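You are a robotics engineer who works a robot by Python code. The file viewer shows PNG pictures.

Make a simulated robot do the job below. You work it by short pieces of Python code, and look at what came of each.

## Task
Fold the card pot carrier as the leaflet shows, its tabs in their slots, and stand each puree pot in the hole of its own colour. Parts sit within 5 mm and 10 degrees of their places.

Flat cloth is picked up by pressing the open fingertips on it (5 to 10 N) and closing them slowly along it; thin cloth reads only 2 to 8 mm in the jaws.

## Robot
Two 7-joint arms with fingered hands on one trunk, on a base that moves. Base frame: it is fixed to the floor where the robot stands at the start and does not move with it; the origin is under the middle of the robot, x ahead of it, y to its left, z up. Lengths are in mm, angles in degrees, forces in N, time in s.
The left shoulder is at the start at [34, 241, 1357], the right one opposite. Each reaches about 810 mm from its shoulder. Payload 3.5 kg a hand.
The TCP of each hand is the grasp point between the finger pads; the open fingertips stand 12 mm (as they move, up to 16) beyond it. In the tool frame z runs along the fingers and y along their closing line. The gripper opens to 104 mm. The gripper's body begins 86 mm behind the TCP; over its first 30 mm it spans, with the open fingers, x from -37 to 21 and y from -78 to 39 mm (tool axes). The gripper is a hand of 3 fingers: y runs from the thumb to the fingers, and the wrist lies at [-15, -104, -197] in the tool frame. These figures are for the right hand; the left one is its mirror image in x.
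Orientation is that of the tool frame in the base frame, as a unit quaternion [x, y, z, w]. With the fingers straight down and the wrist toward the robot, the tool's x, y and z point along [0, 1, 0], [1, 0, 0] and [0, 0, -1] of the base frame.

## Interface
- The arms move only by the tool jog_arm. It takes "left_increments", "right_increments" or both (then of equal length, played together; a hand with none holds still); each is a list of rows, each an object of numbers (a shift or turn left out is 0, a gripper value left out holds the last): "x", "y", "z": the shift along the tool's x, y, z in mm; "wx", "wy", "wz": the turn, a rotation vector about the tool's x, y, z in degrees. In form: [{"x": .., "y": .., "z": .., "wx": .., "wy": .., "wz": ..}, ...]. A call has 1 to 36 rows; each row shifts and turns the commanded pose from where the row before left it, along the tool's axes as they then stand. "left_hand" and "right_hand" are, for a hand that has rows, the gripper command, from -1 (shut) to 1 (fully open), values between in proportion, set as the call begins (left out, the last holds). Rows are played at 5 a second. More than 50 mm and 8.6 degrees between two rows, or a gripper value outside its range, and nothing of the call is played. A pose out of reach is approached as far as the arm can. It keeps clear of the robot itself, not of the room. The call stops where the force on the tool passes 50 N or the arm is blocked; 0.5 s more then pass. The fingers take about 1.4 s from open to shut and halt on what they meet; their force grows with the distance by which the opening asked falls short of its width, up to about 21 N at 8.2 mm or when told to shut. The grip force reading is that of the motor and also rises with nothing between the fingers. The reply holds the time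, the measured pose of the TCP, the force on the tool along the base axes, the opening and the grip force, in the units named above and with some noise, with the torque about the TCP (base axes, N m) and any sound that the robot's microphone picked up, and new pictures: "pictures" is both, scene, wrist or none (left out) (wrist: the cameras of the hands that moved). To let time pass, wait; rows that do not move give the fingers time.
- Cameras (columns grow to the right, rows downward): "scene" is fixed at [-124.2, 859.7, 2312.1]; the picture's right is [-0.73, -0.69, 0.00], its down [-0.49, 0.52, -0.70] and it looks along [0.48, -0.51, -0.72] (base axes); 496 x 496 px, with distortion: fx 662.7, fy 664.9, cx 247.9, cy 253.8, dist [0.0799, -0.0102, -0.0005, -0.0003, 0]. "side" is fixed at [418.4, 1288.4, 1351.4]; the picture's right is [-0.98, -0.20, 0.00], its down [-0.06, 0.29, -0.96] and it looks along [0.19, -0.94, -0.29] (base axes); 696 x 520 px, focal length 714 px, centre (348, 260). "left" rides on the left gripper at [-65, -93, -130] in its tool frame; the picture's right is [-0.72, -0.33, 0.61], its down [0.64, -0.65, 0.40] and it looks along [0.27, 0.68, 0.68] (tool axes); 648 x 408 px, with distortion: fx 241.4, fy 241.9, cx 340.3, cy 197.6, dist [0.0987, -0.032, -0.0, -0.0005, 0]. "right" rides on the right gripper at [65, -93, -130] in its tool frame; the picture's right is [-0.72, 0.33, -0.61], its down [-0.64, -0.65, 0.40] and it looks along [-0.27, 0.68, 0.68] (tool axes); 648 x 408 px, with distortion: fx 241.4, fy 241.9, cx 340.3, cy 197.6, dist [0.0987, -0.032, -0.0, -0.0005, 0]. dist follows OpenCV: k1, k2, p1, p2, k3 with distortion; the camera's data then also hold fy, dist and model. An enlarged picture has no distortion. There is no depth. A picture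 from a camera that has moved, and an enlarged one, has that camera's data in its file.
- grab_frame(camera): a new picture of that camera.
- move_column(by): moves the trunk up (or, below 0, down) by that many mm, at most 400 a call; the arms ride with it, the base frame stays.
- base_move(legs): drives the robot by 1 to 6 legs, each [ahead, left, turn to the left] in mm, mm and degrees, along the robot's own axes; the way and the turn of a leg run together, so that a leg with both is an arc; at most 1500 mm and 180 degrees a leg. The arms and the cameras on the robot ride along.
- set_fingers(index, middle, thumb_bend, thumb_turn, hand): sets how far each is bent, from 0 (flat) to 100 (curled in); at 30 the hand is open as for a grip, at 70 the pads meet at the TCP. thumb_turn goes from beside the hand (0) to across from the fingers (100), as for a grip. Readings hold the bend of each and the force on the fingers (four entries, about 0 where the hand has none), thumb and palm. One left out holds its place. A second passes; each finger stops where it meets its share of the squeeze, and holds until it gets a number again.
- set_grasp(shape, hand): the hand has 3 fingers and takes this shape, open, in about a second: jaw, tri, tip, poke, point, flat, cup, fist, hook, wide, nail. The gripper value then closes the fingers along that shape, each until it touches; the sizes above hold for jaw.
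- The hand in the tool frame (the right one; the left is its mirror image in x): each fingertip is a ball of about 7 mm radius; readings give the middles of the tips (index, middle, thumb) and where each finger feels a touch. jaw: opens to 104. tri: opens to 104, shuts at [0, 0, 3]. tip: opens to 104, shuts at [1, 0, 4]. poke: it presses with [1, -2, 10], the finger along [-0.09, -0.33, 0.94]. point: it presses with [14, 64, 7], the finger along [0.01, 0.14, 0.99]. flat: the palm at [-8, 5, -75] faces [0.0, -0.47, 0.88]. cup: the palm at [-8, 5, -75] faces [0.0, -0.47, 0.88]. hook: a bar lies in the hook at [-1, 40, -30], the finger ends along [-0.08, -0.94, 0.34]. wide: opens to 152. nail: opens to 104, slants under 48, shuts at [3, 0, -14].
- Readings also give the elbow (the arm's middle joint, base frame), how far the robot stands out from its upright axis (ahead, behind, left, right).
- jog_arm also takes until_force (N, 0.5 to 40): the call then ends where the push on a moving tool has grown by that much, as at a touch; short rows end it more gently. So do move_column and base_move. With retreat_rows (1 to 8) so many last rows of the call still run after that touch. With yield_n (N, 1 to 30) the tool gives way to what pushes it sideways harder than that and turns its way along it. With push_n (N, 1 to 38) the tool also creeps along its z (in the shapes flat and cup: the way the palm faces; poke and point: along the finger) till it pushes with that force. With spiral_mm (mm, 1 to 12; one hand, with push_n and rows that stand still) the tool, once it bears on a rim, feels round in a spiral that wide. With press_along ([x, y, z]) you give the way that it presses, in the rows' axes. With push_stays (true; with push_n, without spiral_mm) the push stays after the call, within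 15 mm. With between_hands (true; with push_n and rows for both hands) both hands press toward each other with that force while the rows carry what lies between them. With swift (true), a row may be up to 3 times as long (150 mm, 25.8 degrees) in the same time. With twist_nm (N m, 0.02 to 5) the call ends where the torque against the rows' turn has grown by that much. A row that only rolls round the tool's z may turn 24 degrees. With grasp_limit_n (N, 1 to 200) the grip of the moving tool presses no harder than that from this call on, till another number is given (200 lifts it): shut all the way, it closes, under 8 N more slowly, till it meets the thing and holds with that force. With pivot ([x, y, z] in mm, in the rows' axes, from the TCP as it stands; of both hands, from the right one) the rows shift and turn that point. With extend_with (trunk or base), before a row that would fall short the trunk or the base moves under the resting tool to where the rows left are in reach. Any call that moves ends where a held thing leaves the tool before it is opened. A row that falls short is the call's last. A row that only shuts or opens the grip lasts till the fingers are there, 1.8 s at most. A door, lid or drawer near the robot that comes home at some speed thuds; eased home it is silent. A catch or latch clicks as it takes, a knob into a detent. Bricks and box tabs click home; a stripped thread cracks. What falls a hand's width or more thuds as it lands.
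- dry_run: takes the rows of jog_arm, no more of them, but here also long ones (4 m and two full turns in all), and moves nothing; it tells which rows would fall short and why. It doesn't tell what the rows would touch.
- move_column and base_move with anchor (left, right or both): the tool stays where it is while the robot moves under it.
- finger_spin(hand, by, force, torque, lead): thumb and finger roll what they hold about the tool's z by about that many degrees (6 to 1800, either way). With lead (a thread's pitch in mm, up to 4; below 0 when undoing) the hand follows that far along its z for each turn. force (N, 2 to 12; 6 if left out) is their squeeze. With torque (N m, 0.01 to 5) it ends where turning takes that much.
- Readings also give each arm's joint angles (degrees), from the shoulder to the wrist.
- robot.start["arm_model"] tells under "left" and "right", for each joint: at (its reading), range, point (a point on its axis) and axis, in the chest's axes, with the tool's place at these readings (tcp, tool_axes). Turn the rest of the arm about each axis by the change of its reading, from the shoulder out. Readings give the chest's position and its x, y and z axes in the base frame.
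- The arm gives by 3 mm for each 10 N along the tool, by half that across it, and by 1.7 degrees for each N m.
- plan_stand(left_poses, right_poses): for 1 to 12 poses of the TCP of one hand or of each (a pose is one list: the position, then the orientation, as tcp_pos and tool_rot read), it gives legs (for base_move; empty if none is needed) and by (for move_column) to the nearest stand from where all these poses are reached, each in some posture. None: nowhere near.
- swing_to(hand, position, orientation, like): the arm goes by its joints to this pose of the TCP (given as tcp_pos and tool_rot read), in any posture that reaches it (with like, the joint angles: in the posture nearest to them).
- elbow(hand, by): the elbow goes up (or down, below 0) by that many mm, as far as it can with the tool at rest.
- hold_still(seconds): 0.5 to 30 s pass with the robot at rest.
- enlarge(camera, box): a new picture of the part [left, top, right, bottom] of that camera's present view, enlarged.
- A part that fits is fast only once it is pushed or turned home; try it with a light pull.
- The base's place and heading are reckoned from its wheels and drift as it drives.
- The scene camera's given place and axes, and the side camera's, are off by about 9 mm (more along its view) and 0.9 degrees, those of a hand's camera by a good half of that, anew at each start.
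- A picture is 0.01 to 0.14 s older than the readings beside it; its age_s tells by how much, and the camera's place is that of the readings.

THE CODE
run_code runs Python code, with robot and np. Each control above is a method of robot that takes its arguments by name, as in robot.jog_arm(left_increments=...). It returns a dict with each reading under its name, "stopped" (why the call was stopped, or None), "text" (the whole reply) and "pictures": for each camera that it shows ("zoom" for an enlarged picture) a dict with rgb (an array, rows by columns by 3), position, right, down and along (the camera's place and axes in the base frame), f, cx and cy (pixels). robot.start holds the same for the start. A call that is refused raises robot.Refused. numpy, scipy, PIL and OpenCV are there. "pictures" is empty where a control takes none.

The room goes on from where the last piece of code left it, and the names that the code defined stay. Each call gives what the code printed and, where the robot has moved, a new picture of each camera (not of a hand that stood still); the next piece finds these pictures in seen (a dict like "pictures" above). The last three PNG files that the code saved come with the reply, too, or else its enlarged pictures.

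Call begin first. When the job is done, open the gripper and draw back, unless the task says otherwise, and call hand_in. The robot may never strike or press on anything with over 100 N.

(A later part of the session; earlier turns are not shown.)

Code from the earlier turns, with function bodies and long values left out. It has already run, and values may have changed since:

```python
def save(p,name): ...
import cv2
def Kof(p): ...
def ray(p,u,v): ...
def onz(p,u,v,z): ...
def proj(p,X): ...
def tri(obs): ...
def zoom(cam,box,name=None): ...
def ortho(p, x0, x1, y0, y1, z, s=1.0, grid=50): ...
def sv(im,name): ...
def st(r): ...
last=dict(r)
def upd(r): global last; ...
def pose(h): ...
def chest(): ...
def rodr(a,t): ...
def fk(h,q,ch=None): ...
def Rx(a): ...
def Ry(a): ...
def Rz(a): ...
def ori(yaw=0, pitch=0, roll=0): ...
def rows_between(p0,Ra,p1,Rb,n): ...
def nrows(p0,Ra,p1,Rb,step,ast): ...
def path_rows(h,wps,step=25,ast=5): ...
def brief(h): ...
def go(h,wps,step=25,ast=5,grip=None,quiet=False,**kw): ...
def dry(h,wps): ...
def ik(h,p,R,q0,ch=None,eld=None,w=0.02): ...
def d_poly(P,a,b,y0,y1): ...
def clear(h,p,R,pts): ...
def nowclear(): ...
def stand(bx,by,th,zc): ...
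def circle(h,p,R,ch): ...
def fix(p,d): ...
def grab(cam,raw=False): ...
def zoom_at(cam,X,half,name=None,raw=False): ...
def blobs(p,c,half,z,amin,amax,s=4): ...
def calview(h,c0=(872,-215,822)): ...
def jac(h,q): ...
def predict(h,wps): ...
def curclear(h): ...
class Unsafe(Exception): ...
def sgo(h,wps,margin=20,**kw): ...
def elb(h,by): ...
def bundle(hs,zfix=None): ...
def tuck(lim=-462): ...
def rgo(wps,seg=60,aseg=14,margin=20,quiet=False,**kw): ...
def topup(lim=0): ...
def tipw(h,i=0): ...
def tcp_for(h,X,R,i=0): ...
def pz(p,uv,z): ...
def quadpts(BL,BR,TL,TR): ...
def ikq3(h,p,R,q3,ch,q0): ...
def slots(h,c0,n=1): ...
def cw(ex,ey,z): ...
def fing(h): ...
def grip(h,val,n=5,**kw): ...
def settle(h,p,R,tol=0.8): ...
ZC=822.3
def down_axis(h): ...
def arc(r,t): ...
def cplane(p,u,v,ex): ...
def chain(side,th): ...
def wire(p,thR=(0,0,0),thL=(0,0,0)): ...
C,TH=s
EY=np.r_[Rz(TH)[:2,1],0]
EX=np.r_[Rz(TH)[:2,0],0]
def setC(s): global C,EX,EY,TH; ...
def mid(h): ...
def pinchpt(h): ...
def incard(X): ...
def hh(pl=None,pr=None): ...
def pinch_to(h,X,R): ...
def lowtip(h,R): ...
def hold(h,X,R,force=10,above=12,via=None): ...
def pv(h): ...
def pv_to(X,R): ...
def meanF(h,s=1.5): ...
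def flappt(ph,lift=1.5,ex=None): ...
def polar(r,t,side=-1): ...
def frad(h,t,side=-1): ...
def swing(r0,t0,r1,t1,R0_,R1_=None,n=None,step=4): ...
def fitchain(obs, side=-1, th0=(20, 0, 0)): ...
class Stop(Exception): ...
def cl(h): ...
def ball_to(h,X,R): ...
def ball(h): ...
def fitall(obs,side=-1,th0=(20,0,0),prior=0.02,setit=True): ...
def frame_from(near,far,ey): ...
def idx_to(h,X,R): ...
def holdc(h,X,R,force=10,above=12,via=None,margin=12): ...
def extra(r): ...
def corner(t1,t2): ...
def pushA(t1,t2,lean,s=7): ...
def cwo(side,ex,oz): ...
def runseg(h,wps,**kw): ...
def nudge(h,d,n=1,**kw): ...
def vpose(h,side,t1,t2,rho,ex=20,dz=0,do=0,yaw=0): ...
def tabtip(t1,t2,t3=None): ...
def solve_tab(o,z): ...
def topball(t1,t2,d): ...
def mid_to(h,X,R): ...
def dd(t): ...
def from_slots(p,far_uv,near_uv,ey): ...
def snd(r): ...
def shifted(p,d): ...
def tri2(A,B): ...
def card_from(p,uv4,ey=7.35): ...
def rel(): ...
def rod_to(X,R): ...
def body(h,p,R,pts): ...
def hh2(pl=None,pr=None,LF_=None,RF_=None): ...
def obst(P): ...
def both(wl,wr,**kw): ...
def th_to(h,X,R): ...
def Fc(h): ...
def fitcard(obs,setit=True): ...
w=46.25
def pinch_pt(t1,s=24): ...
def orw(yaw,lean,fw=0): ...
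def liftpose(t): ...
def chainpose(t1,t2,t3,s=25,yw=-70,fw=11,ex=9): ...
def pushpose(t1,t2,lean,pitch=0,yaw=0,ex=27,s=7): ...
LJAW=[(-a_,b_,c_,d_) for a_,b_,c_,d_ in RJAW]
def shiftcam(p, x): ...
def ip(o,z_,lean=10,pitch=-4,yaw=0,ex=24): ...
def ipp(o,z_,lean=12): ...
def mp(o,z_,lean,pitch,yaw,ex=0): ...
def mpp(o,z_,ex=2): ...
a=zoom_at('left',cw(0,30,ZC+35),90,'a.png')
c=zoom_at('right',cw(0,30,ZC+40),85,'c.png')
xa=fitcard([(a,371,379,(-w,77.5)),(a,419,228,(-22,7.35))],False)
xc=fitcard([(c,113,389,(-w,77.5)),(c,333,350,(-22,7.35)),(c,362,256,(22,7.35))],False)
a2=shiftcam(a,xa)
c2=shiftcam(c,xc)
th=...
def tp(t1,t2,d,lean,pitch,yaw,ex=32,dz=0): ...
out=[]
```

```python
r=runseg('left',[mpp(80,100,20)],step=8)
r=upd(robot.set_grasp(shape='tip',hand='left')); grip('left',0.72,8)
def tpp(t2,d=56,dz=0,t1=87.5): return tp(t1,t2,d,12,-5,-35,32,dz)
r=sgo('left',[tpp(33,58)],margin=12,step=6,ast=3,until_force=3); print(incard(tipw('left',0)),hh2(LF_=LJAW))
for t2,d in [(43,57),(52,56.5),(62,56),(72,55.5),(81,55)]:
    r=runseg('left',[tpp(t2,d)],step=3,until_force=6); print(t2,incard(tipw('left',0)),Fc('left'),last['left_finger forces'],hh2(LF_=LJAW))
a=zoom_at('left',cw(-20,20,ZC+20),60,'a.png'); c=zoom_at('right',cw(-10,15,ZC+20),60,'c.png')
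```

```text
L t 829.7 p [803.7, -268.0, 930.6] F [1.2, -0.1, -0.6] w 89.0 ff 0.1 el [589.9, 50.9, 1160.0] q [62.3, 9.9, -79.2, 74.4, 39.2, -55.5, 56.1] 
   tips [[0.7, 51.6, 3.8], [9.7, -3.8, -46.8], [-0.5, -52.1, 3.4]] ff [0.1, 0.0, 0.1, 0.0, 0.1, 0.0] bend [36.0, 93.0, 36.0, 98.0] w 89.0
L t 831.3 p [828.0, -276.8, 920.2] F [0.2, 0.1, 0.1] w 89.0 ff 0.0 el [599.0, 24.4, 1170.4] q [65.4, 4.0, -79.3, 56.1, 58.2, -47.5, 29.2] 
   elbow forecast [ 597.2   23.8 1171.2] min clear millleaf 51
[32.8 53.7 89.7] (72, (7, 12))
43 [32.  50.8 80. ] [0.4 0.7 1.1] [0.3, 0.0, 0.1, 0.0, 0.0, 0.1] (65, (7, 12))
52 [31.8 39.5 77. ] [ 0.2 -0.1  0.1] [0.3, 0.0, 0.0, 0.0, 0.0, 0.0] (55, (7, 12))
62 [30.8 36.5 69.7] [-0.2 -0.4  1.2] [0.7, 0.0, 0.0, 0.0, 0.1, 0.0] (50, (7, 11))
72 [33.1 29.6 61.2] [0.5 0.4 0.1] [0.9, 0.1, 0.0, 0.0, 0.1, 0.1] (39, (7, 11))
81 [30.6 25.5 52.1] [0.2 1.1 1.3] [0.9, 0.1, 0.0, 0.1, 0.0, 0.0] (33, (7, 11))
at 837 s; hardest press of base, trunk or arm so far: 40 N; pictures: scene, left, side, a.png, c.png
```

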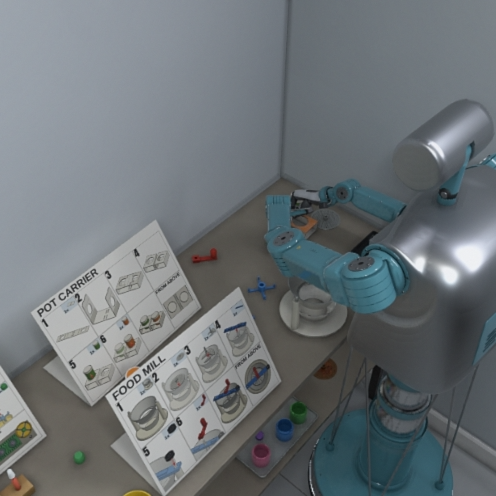

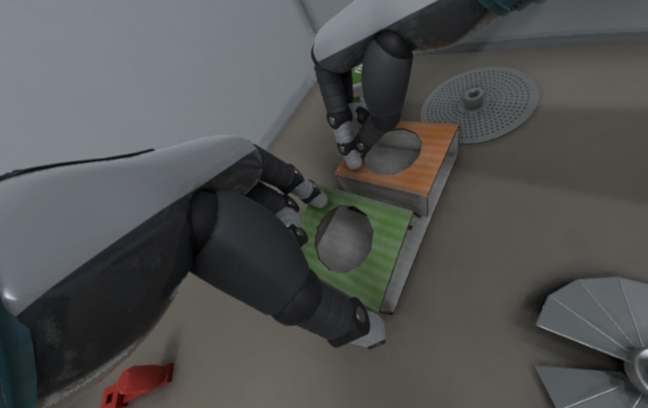

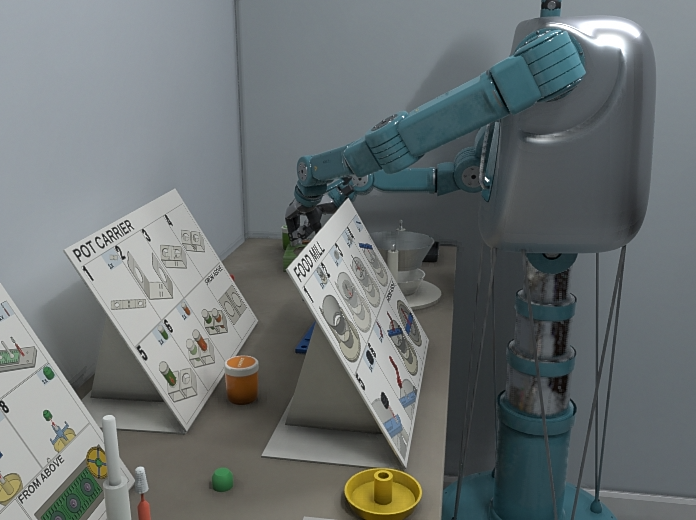

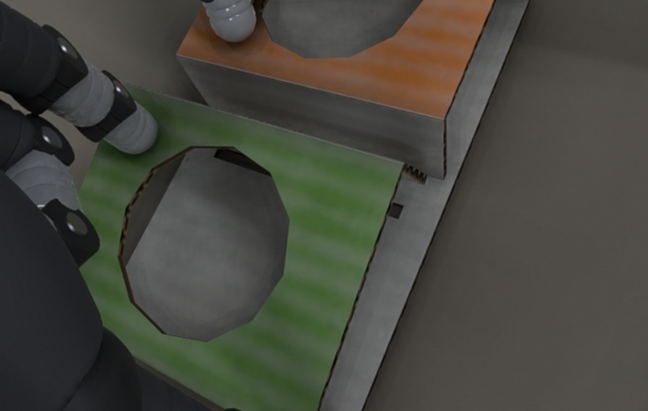

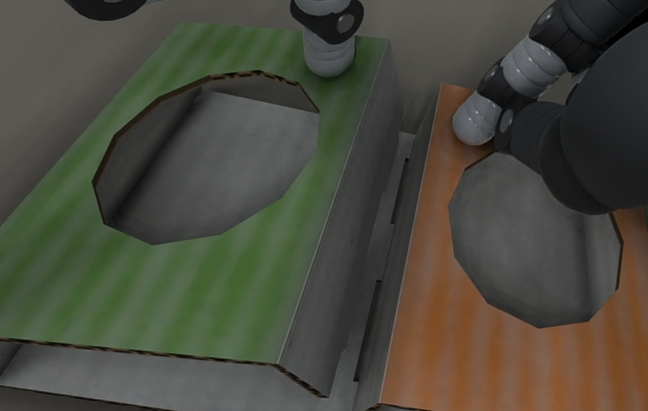

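```python
print('slot end',incard(onz(a,400,213,ZC)),'orange flap foot',incard(onz(a,443,178,ZC)),incard(onz(c,362,403,ZC)),'h1',incard(onz(c,3,384,ZC)))
print('h3n',incard(tri([(a,403,165),(c,277,365)])[0]),'endn',incard(tri([(a,425,181),(c,324,397)])[0]))
th=fitchain([(a,402,167,2,-1),(a,425,182,3,-1),(c,276,367,2,-1),(c,323,397,3,-1),(c,386,42,2,1)],1,(88,80,88)); print(chain(1,th),tabtip(*th))
for t2 in (86,88,90,92): print(t2,tabtip(th[0],t2,th[2]).round(1))
```

```text
slot end [-32.4   8.4   0. ] orange flap foot [-40.1  -6.5   0. ] [-38.6  -8.4   0. ] h1 [-45.7  74.1   0. ]
h3n [-44.5  11.   47.2] endn [-41.    1.5  15. ]
angles [86.4 81.4 85.2] rms 1.07
[[77.5  0. ]
 [79.6 33.9]
 [11.7 48.6]
 [ 2.  17.1]] [ 1.3 14.7]
86 [3.1 8.5]
88 [4.  5.8]
90 [5.1 3.2]
92 [6.2 0.6]
at 837 s; hardest press of base, trunk or arm so far: 40 N; pictures: none, as the robot has not moved
```

```python
r=runseg('left',[tpp(88.5,54)],step=2,until_force=4); print(incard(tipw('left',0)),Fc('left'),last['left_finger forces'])
a=zoom_at('left',cw(-38,5,ZC+8),22,'a.png'); c=zoom_at('right',cw(-32,3,ZC+5),22,'c.png'); b=zoom_at('right',cw(22,3,ZC+5),22,'b.png')
```

```text
[33.7 24.6 45.8] [-0.  -0.2  1.1] [1.2, 0.1, 0.1, 0.1, 0.0, 0.0]
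at 838 s; hardest press of base, trunk or arm so far: 40 N; pictures: scene, left, side, a.png, c.png, b.png
```

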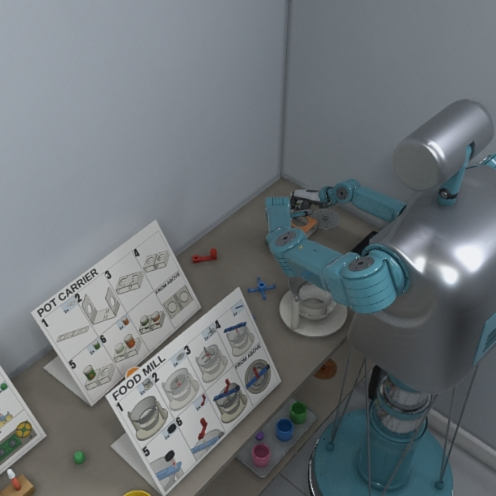

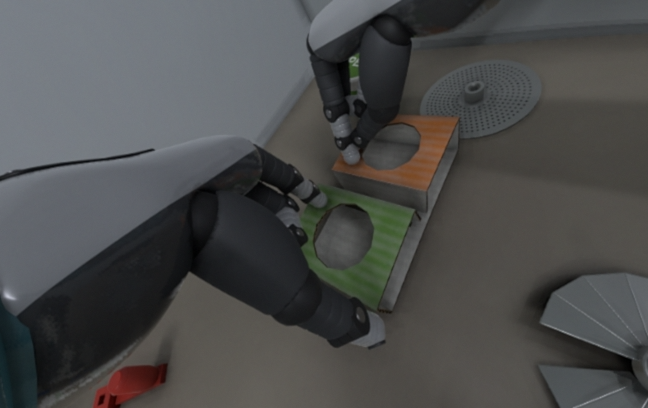

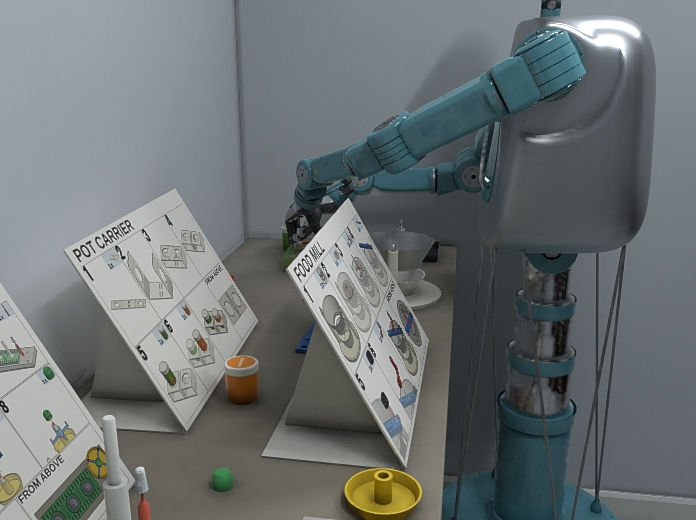

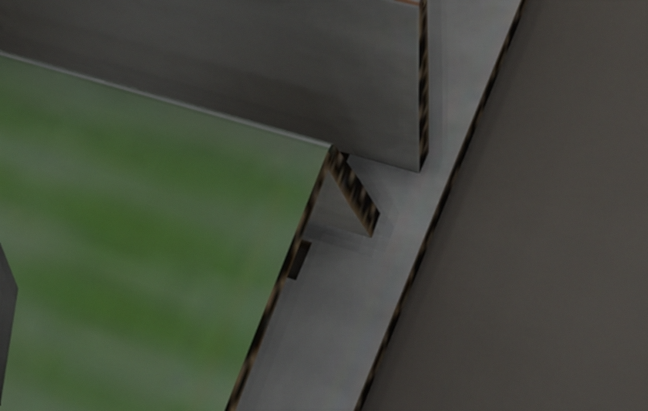

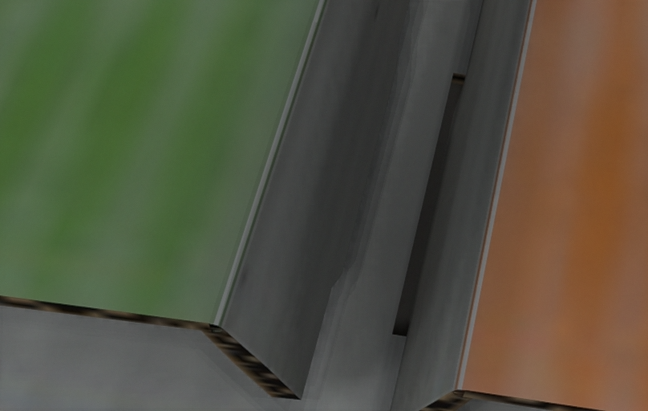

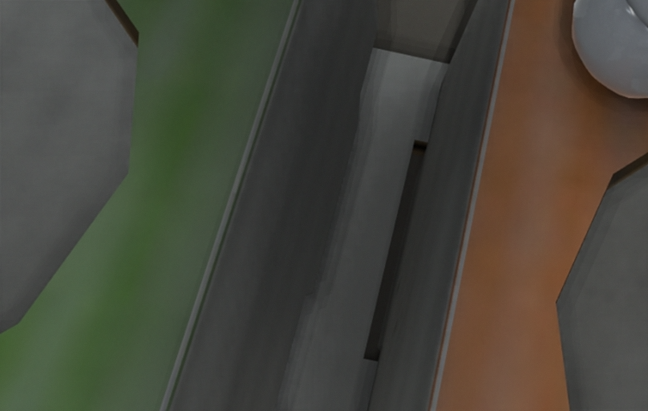

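```python
s1=incard(onz(a,310,243,ZC)); s2=incard(onz(a,295,280,ZC)); s3=incard(onz(c,392,334,ZC)); s4=incard(onz(c,453,73,ZC)); print(s1,s2,s3,s4)
a2=shifted(a,np.array([-35,7.35])-(s1+s2)[:2]/2); c2=shifted(c,np.array([-35,-4.95])-s3[:2])
print('inner',tri2((a2,370,236),(c2,277,398)),'outer',tri2((a2,381,213),(c2,301,398)),'h3',tri2((a2,331,146),(c2,217,324)))
print([incard(onz(a2,370,236,ZC+h_)) for h_ in (2,4,6,8)]); print([incard(onz(c2,301,398,ZC+h_)) for h_ in (2,4,6,8)])
print(incard(a2['position']),incard(c2['position']))
```

```text
[-34.8   6.7   0. ] [-34.9  11.4   0. ] [-34.3  -4.7   0. ] [-8.4 -4.5  0. ]
inner [-42.8   4.4   6.6] outer [-43.1   2.1   8.1] h3 [-46.2   9.1  40.4]
[array([-41.3,   2.8,   2. ]), array([-41.9,   3.5,   4. ]), array([-42.4,   4.2,   6. ]), array([-43. ,   4.9,   8. ])]
[array([-41.7,   2.3,   2. ]), array([-42.1,   2.3,   4. ]), array([-42.6,   2.2,   6. ]), array([-43. ,   2.1,   8. ])]
[-99.1  71.3 198.9] [-76.4  -1.9 166.4]
at 838 s; hardest press of base, trunk or arm so far: 40 N; pictures: none, as the robot has not moved
```

```python
r=runseg('left',[tpp(70,55),tpp(48,52)],step=5)
def wallpic(name): return zoom_at('right',cw(-46,72,ZC+18),24,name)
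c0=wallpic('a.png'); c=zoom_at('right',cw(0,30,ZC+40),85,'b.png')
def hp(o,z_,ex=1): return idx_to('left',cwo(1,ex,(o,z_)),ori(TH-35,-5,-12))
r=runseg('left',[hp(56,80)],step=6,until_force=3)
r=runseg('left',[hp(54,38)],step=4,until_force=2.5); print(incard(tipw('left',0)),Fc('left'),last['left_finger forces'])
r=sgo('left',[hp(61,37)],margin=10,step=2,quiet=True); print(incard(tipw('left',0)),Fc('left'),last['left_finger forces'])
c1=zoom_at('right',cw(0,40,ZC+40),60,'c.png')
```

```text
[-0.4 54.2 40.6] [-0.1  0.2  0.1] [0.0, 0.1, 0.0, 0.1, 0.0, 0.0]
[ 1.9 60.3 36.8] [-0.2 -0.2 -0.4] [0.0, 0.0, 0.0, 0.0, 0.1, 0.0]
at 846 s; hardest press of base, trunk or arm so far: 40 N; pictures: scene, left, side, a.png, b.png, c.png
```

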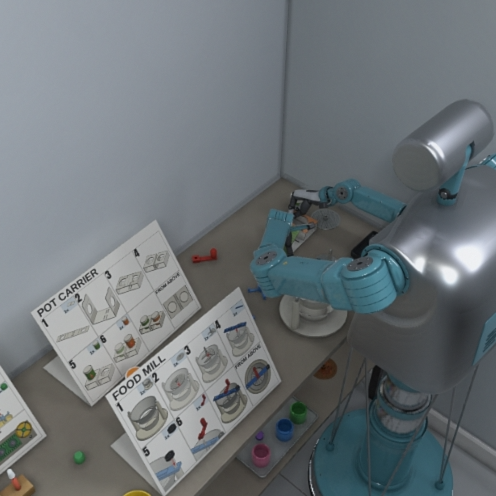

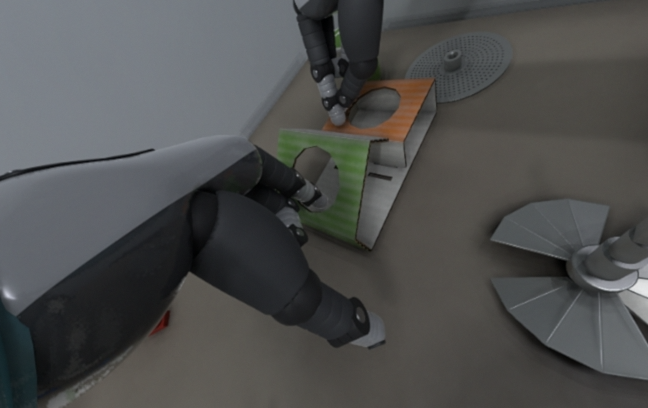

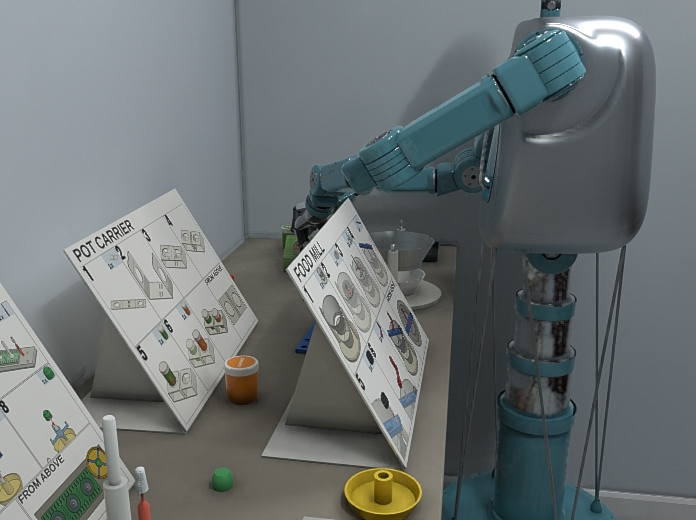

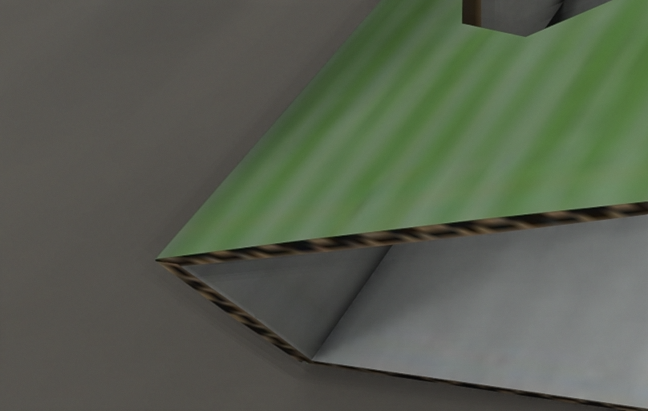

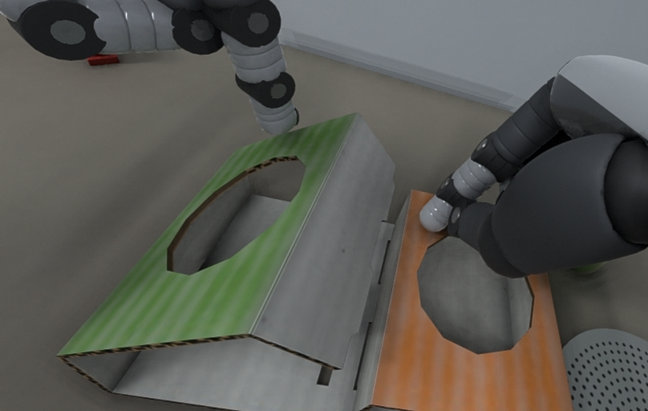

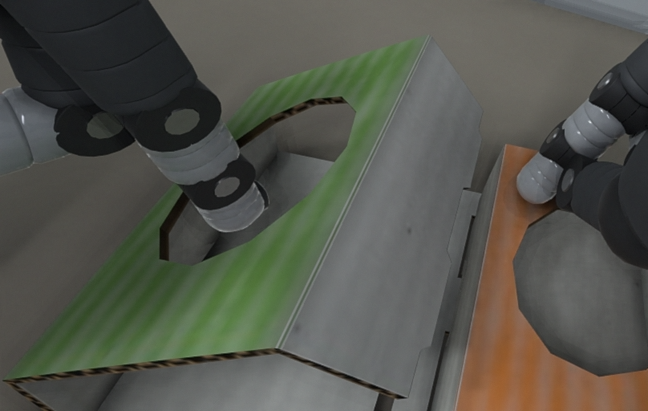

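```python
def g8(p): return cv2.cvtColor(np.ascontiguousarray(p['rgb']).astype(np.uint8),cv2.COLOR_RGB2GRAY)
def track(p0,uv,p1,r=22,R=70):
    A=g8(p0); B=g8(p1); u,v=uv; T=A[v-r:v+r,u-r:u+r]; v0=max(0,v-R); u0=max(0,u-R); Sb=B[v0:v+R,u0:u+R]
    m=cv2.matchTemplate(Sb,T,cv2.TM_CCOEFF_NORMED); j,i=np.unravel_index(m.argmax(),m.shape); return (u0+i+r,v0+j+r),round(float(m.max()),2)
def onex(p,u,v,ex=-46.25):
    o,r_=ray(p,u,v); X0=cw(ex,0,ZC); t=((X0-o)@EX)/(r_@EX); return incard(o+t*r_)
def wallang(p):
    (u2,q2),(u1,q1)=track(c0,(162,261),p),track(c0,(313,360),p)
    d=np.array(u2)-np.array(u1)-(np.array([162,261])-np.array([313,360]))
    return d,q2,q1
print(onex(c0,156,261),onex(c0,313,360),onex(c0,148,261))
A_=proj(c0,cwo(1,-46.25,(79+2,36))); B_=proj(c0,cwo(1,-46.25,(80+2,36))); print('px per mm',B_-A_)
for o in (63,64.5,66,67.5,69,70.5):
    r=runseg('left',[hp(o,37)],step=2); p_=wallpic('a.png'); d,q2,q1=wallang(p_); print(o,incard(tipw('left',0)),last['left_finger forces'][0],d,q2,q1)
    if d[0]<-19: break
```

```text
[-46.3  79.7  33.4] [-46.3  74.7   1.7] [-46.3  80.6  33. ]
px per mm [[-10.8  -1.8]]
63 [-0.1 63.3 37.2] 0.1 [0 1] 0.86 0.94
64.5 [ 0.8 64.6 37.3] 0.0 [-2  0] 0.89 0.95
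66 [ 0.8 64.9 37.8] 0.7 [-2  0] 0.92 0.96
67.5 [ 0.7 66.9 38. ] 1.6 [-3 -1] 0.78 0.96
69 [ 2.  70.  34.8] 2.1 [-23  -8] 0.69 0.96
at 849 s; hardest press of base, trunk or arm so far: 40 N; pictures: scene, left, side, a.png
```

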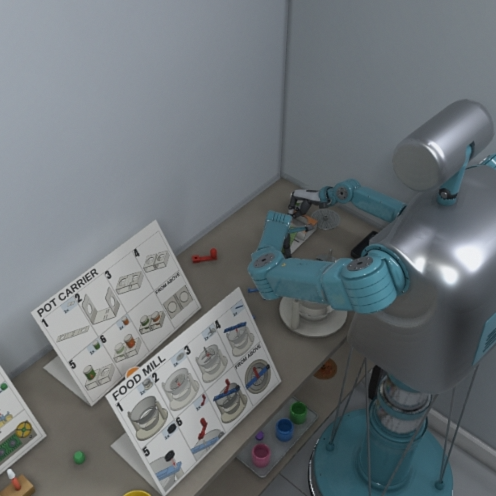

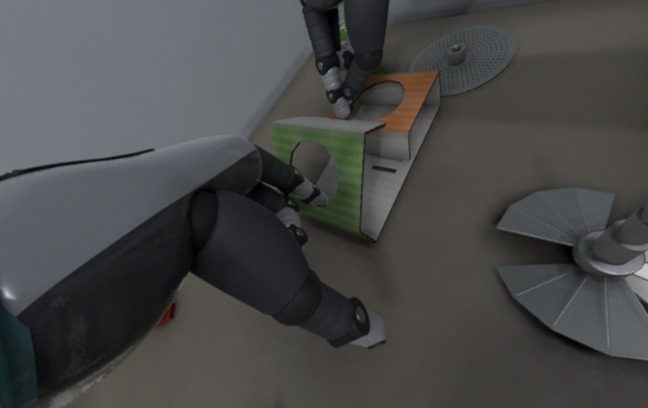

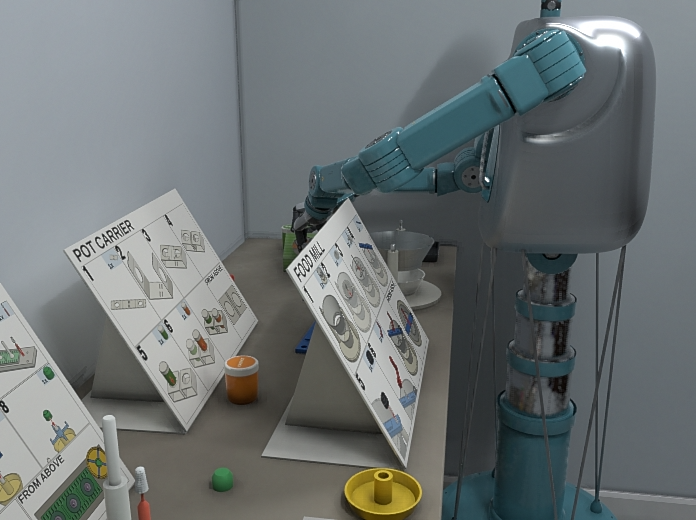

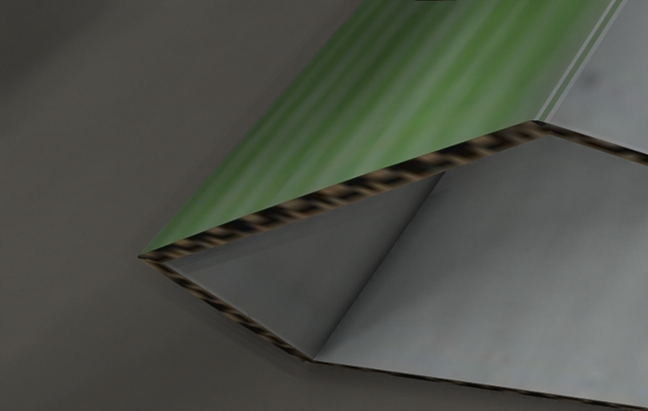

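```python
r=nudge('left',0.8*EY,1); p_=wallpic('b.png'); print(incard(tipw('left',0)),last['left_finger forces'][0],wallang(p_))
r=runseg('left',[hp(57,39),hp(58,60),hp(66,88,20)],step=5,until_force=3)
p_=wallpic('a.png'); print(wallang(p_))
c=zoom_at('right',cw(0,30,ZC+40),85,'c.png')
```

```text
[ 2.3 70.6 35.4] 2.1 (array([-40, -12]), 0.66, 0.93)
(array([-41, -12]), 0.67, 0.96)
at 853 s; hardest press of base, trunk or arm so far: 40 N; pictures: scene, left, side, b.png, a.png, c.png
```

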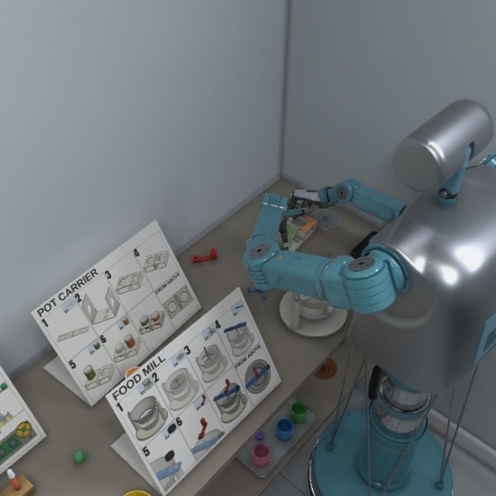

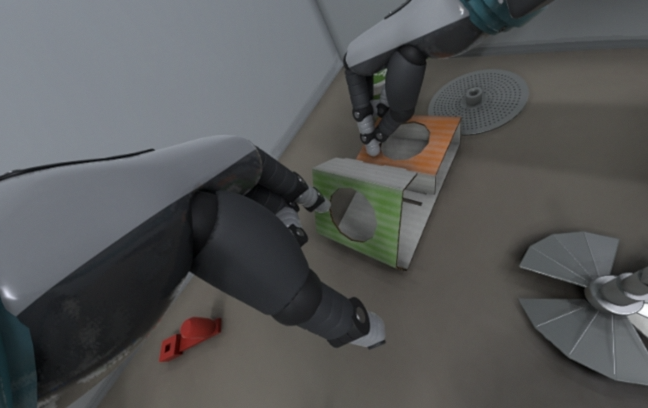

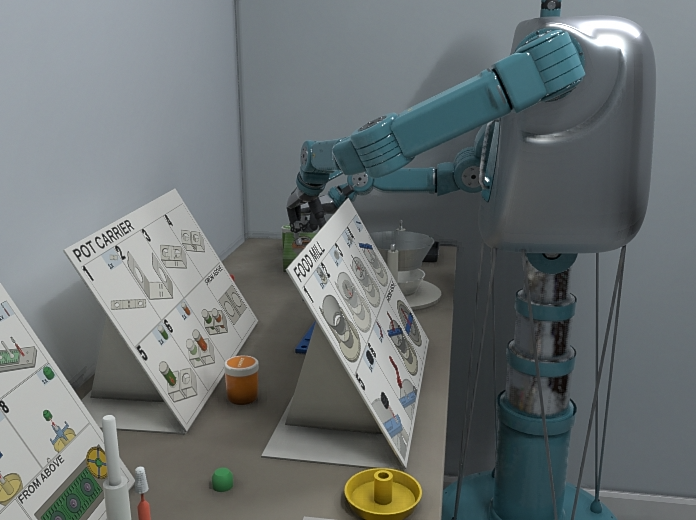

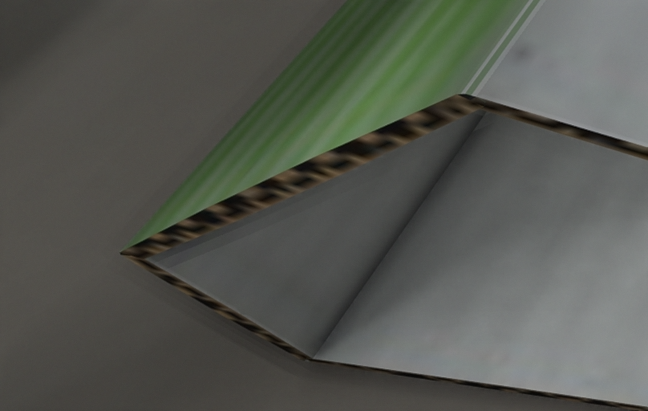

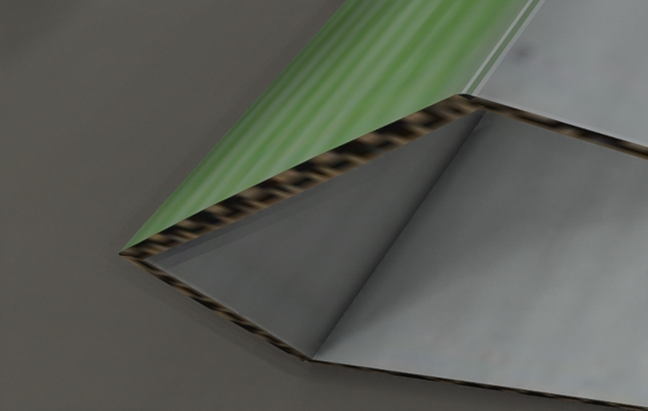

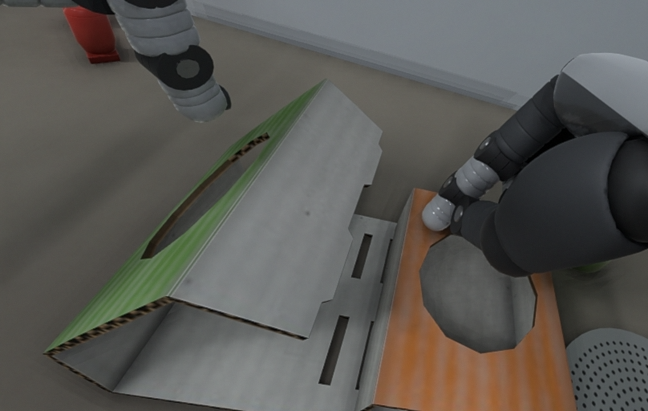

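```python
T1=81.5
r=sgo('left',[tpp(36,56,t1=T1)],margin=12,step=6,ast=3,until_force=3,quiet=True)
for t2,d in [(48,56),(60,56),(72,56),(83,56),(91,56.5),(95.5,57)]:
    r=runseg('left',[tpp(t2,d,t1=T1)],step=3,until_force=5); print(t2,incard(tipw('left',0)),Fc('left'),last['left_finger forces'][0],snd(r))
print(wallang(wallpic(None)))
a=zoom_at('left',cw(-38,5,ZC+8),22,'a.png'); c=zoom_at('right',cw(-32,3,ZC+5),22,'c.png')
```

```text
48 [31.9 53.2 81.5] [ 0.1 -0.1 -1.1] 0.0 []
60 [30.6 44.5 76.2] [-0.1  0.7  0.4] 0.3 []
72 [38.6 30.8 67. ] [0.5 0.3 2. ] 0.7 []
83 [28.7 34.3 55.6] [-1.2 -0.6  0.7] 0.6 []
91 [33.9 27.2 47.9] [-0.3 -0.5  0.4] 0.8 []
95.5 [31.9 25.3 46.7] [ 0.9 -0.6  0.5] 0.8 []
(array([-31,  -3]), 0.65, 0.95)
at 862 s; hardest press of base, trunk or arm so far: 40 N; pictures: scene, left, side, a.png, c.png
```

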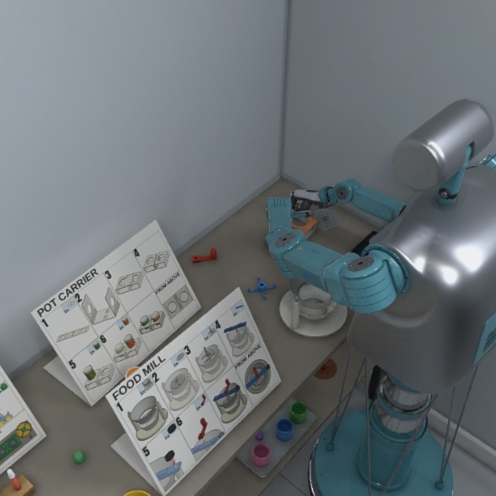

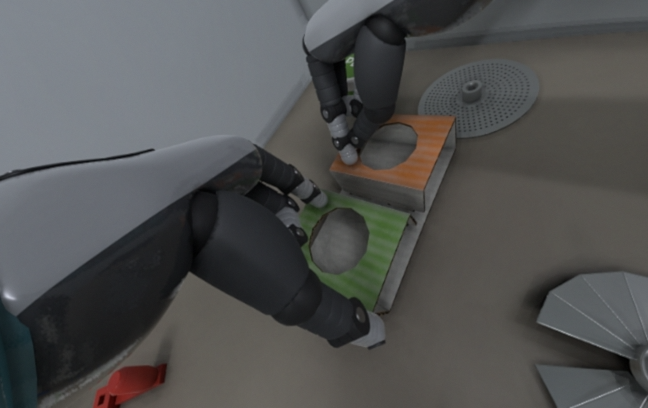

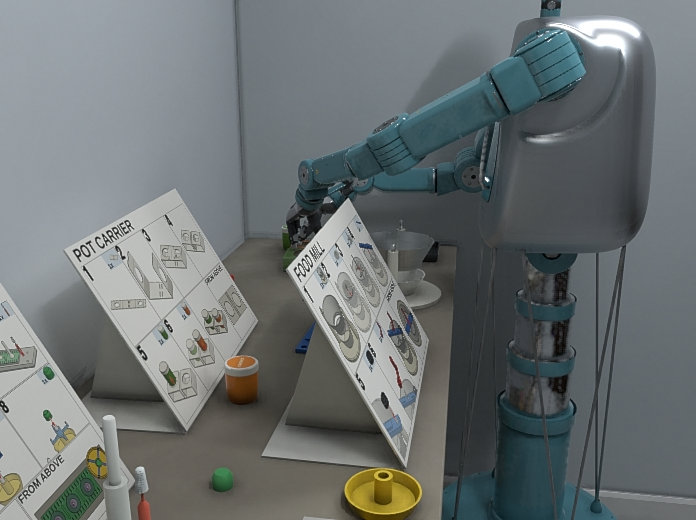

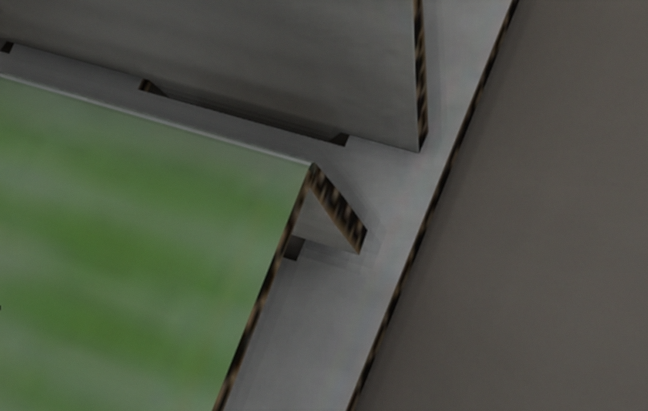

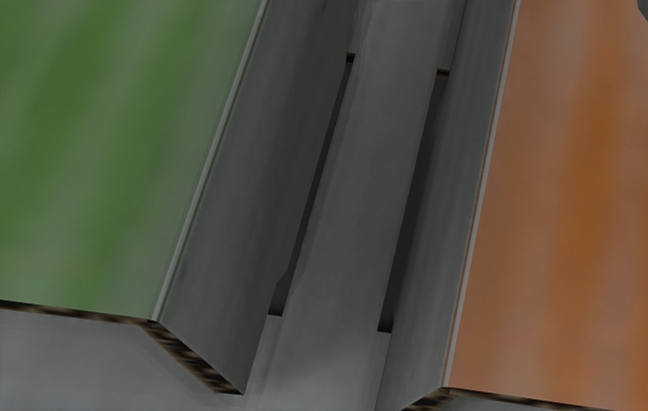

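```python
for i in range(16):
    r=nudge('left',[0,0,-1.1],1); s=snd(r)
    r2=upd(robot.hold_still(seconds=0.5)); s+=snd(r2)
    F=np.array(r2['left_mean force']); print(i,np.round([F@EX,F@EY,F[2]],1),incard(tipw('left',0)),r2['left_finger forces'][0],s)
    if s or F[2]>11: break
a=zoom_at('left',cw(-38,5,ZC+8),22,'a.png'); c=zoom_at('right',cw(-32,3,ZC+5),22,'c.png'); b=zoom_at('right',cw(22,3,ZC+5),22,'b.png')
```

```text
0 [0.2 0.1 0.6] [28.8 24.9 42.9] 0.7 []
1 [-0.2  0.2  1. ] [30.8 24.7 44.1] 0.8 []
2 [0.  0.5 0.8] [31.3 25.2 41.2] 0.8 []
  >> heard: click, click
3 [-1.1  0.6  2.1] [30.2 24.  42.2] 2.6 ['heard: click, click']
at 867 s; hardest press of base, trunk or arm so far: 40 N; pictures: scene, left, side, a.png, c.png, b.png
```

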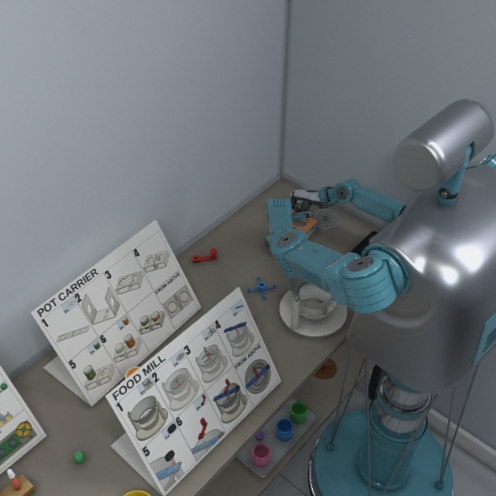

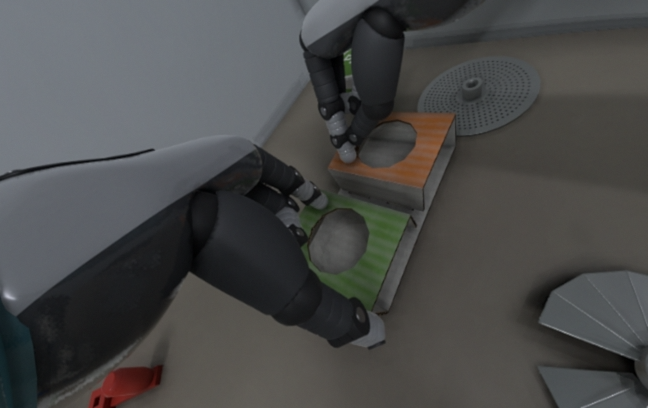

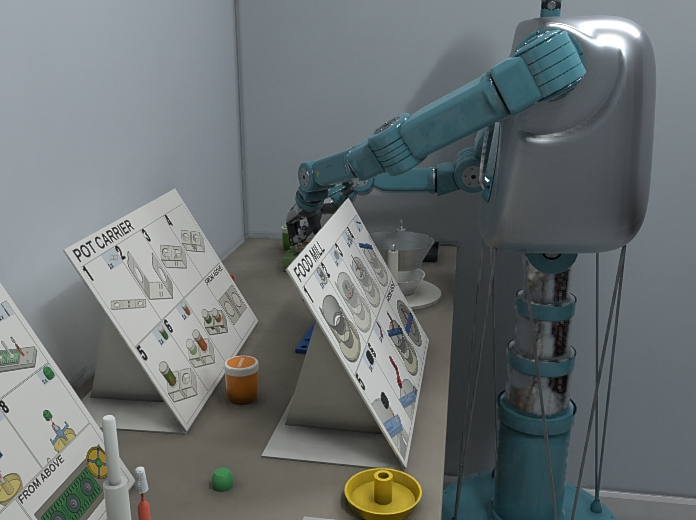

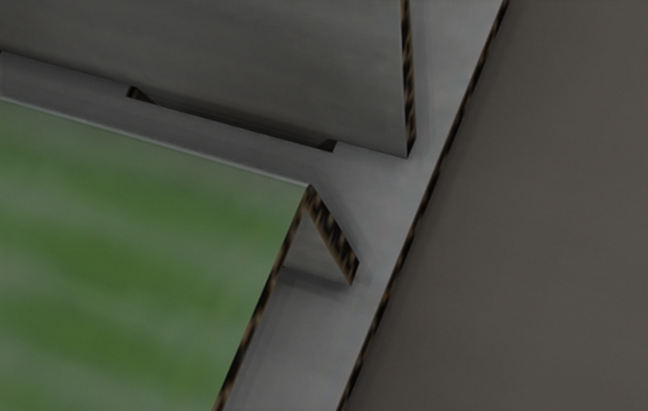

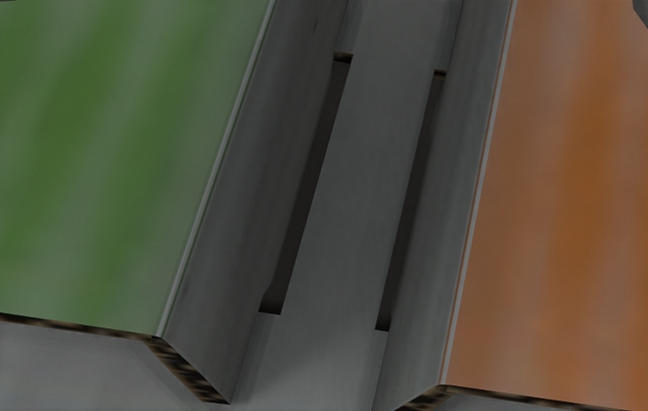

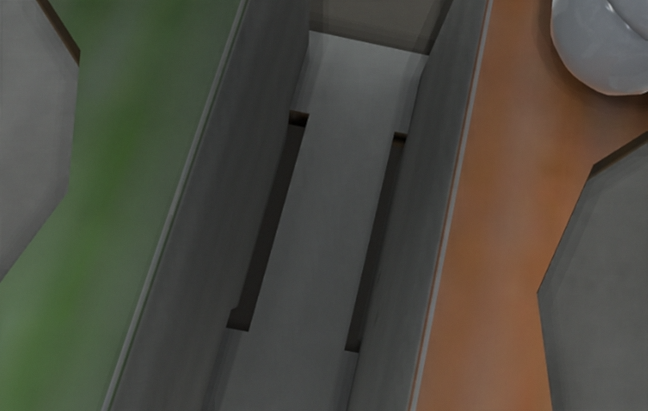

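```python
s1=incard(onz(c,283,315,ZC)); s2=incard(onz(c,375,330,ZC)); s3=incard(onz(c,353,55,ZC)); s4=incard(onz(c,433,69,ZC)); print(s1,s2,s3,s4)
off=np.array([-22,0])-np.mean([s1,s2,s3,s4],0)[:2]; c2=shifted(c,off)
print('green top edge',incard(onz(c2,163,337,ZC+35.5)),'foot',incard(onz(c2,231,404,ZC+0.5)),'orange top edge',incard(onz(c2,447,385,ZC+35.5)))
r=runseg('left',[(pose('left')[0]+[0,3,22],None)],step=5); print(snd(r))
a=zoom_at('left',cw(-10,0,ZC+18),100,'a.png'); c=zoom_at('right',cw(-10,10,ZC+18),80,'c.png')
```

```text
[-34.    6.6   0. ] [-34.  -3.   0.] [-8.1  7.2  0. ] [-7.9 -2.5  0. ]
green top edge [-46.5  11.6  35.5] foot [-42.8   7.    0.5] orange top edge [-46.6 -11.3  35.5]
[]
at 868 s; hardest press of base, trunk or arm so far: 40 N; pictures: scene, left, side, a.png, c.png
```

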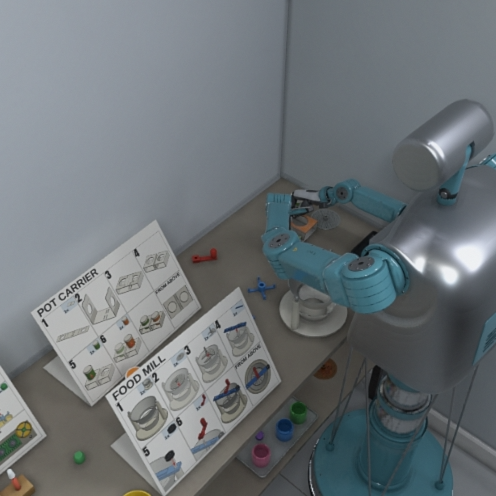

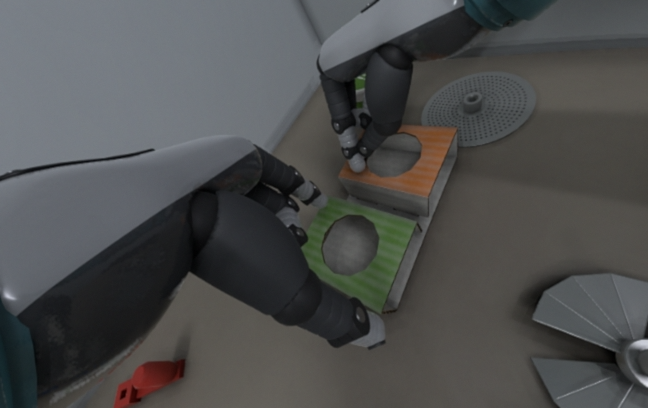

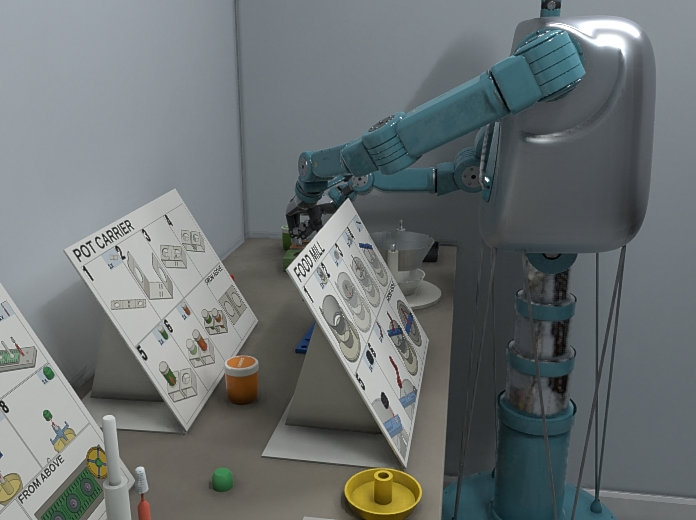

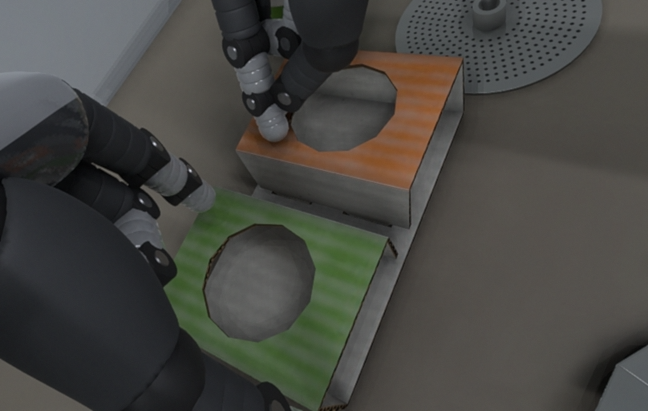

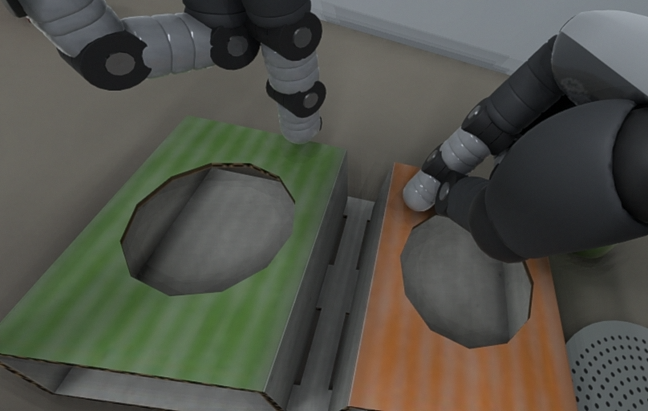

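```python
setC((C+(-off[0]*EX-off[1]*EY)[:2]*0.5,TH))
def gappic(name=None): return zoom_at('right',cw(-32,0,ZC+12),26,name)
r=runseg('left',[hp(100,62,26),hp(98,29,26)],step=6,until_force=3)
r=sgo('left',[hp(84,29,26)],margin=10,step=1.5,until_force=1.5,quiet=True); print(incard(tipw('left',0)),Fc('left'),last['left_finger forces'][0])
g0=gappic('a.png')
for i in range(5):
    r=nudge('left',-1.3*EY,1); r=upd(robot.hold_still(seconds=0.5)); print(incard(tipw('left',0)),r['left_mean force'],r['right_mean force'],last['left_finger forces'][0],snd(r))
    if last['left_finger forces'][0]>8: break
g1=gappic('c.png')
```

```text
>> stopped in row 8 (left hand): the force on the tool changed by as much as was asked; the commanded pose now lies on the row's line, as far along as the tool got
[24.8 90.1 30.4] [-0.1  1.2  0.2] 1.1
[24.7 90.7 30.3] [-0.36, 2.42, 0.22] [-0.16, -1.17, 14.87] 2.8 []
[24.4 88.8 29.2] [-1.27, 3.91, 0.58] [-0.08, -0.79, 14.6] 3.8 []
[24.4 88.4 28.3] [-1.41, 5.91, 0.2] [0.15, -1.71, 14.64] 5.7 []
[27.5 88.  27.6] [-0.58, 6.24, -0.18] [0.0, -2.43, 15.24] 5.7 []
[27.9 88.9 28.1] [-2.11, 8.51, 0.75] [1.07, -4.32, 15.43] 7.4 []
at 880 s; hardest press of base, trunk or arm so far: 40 N; pictures: scene, left, side, a.png, c.png
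```

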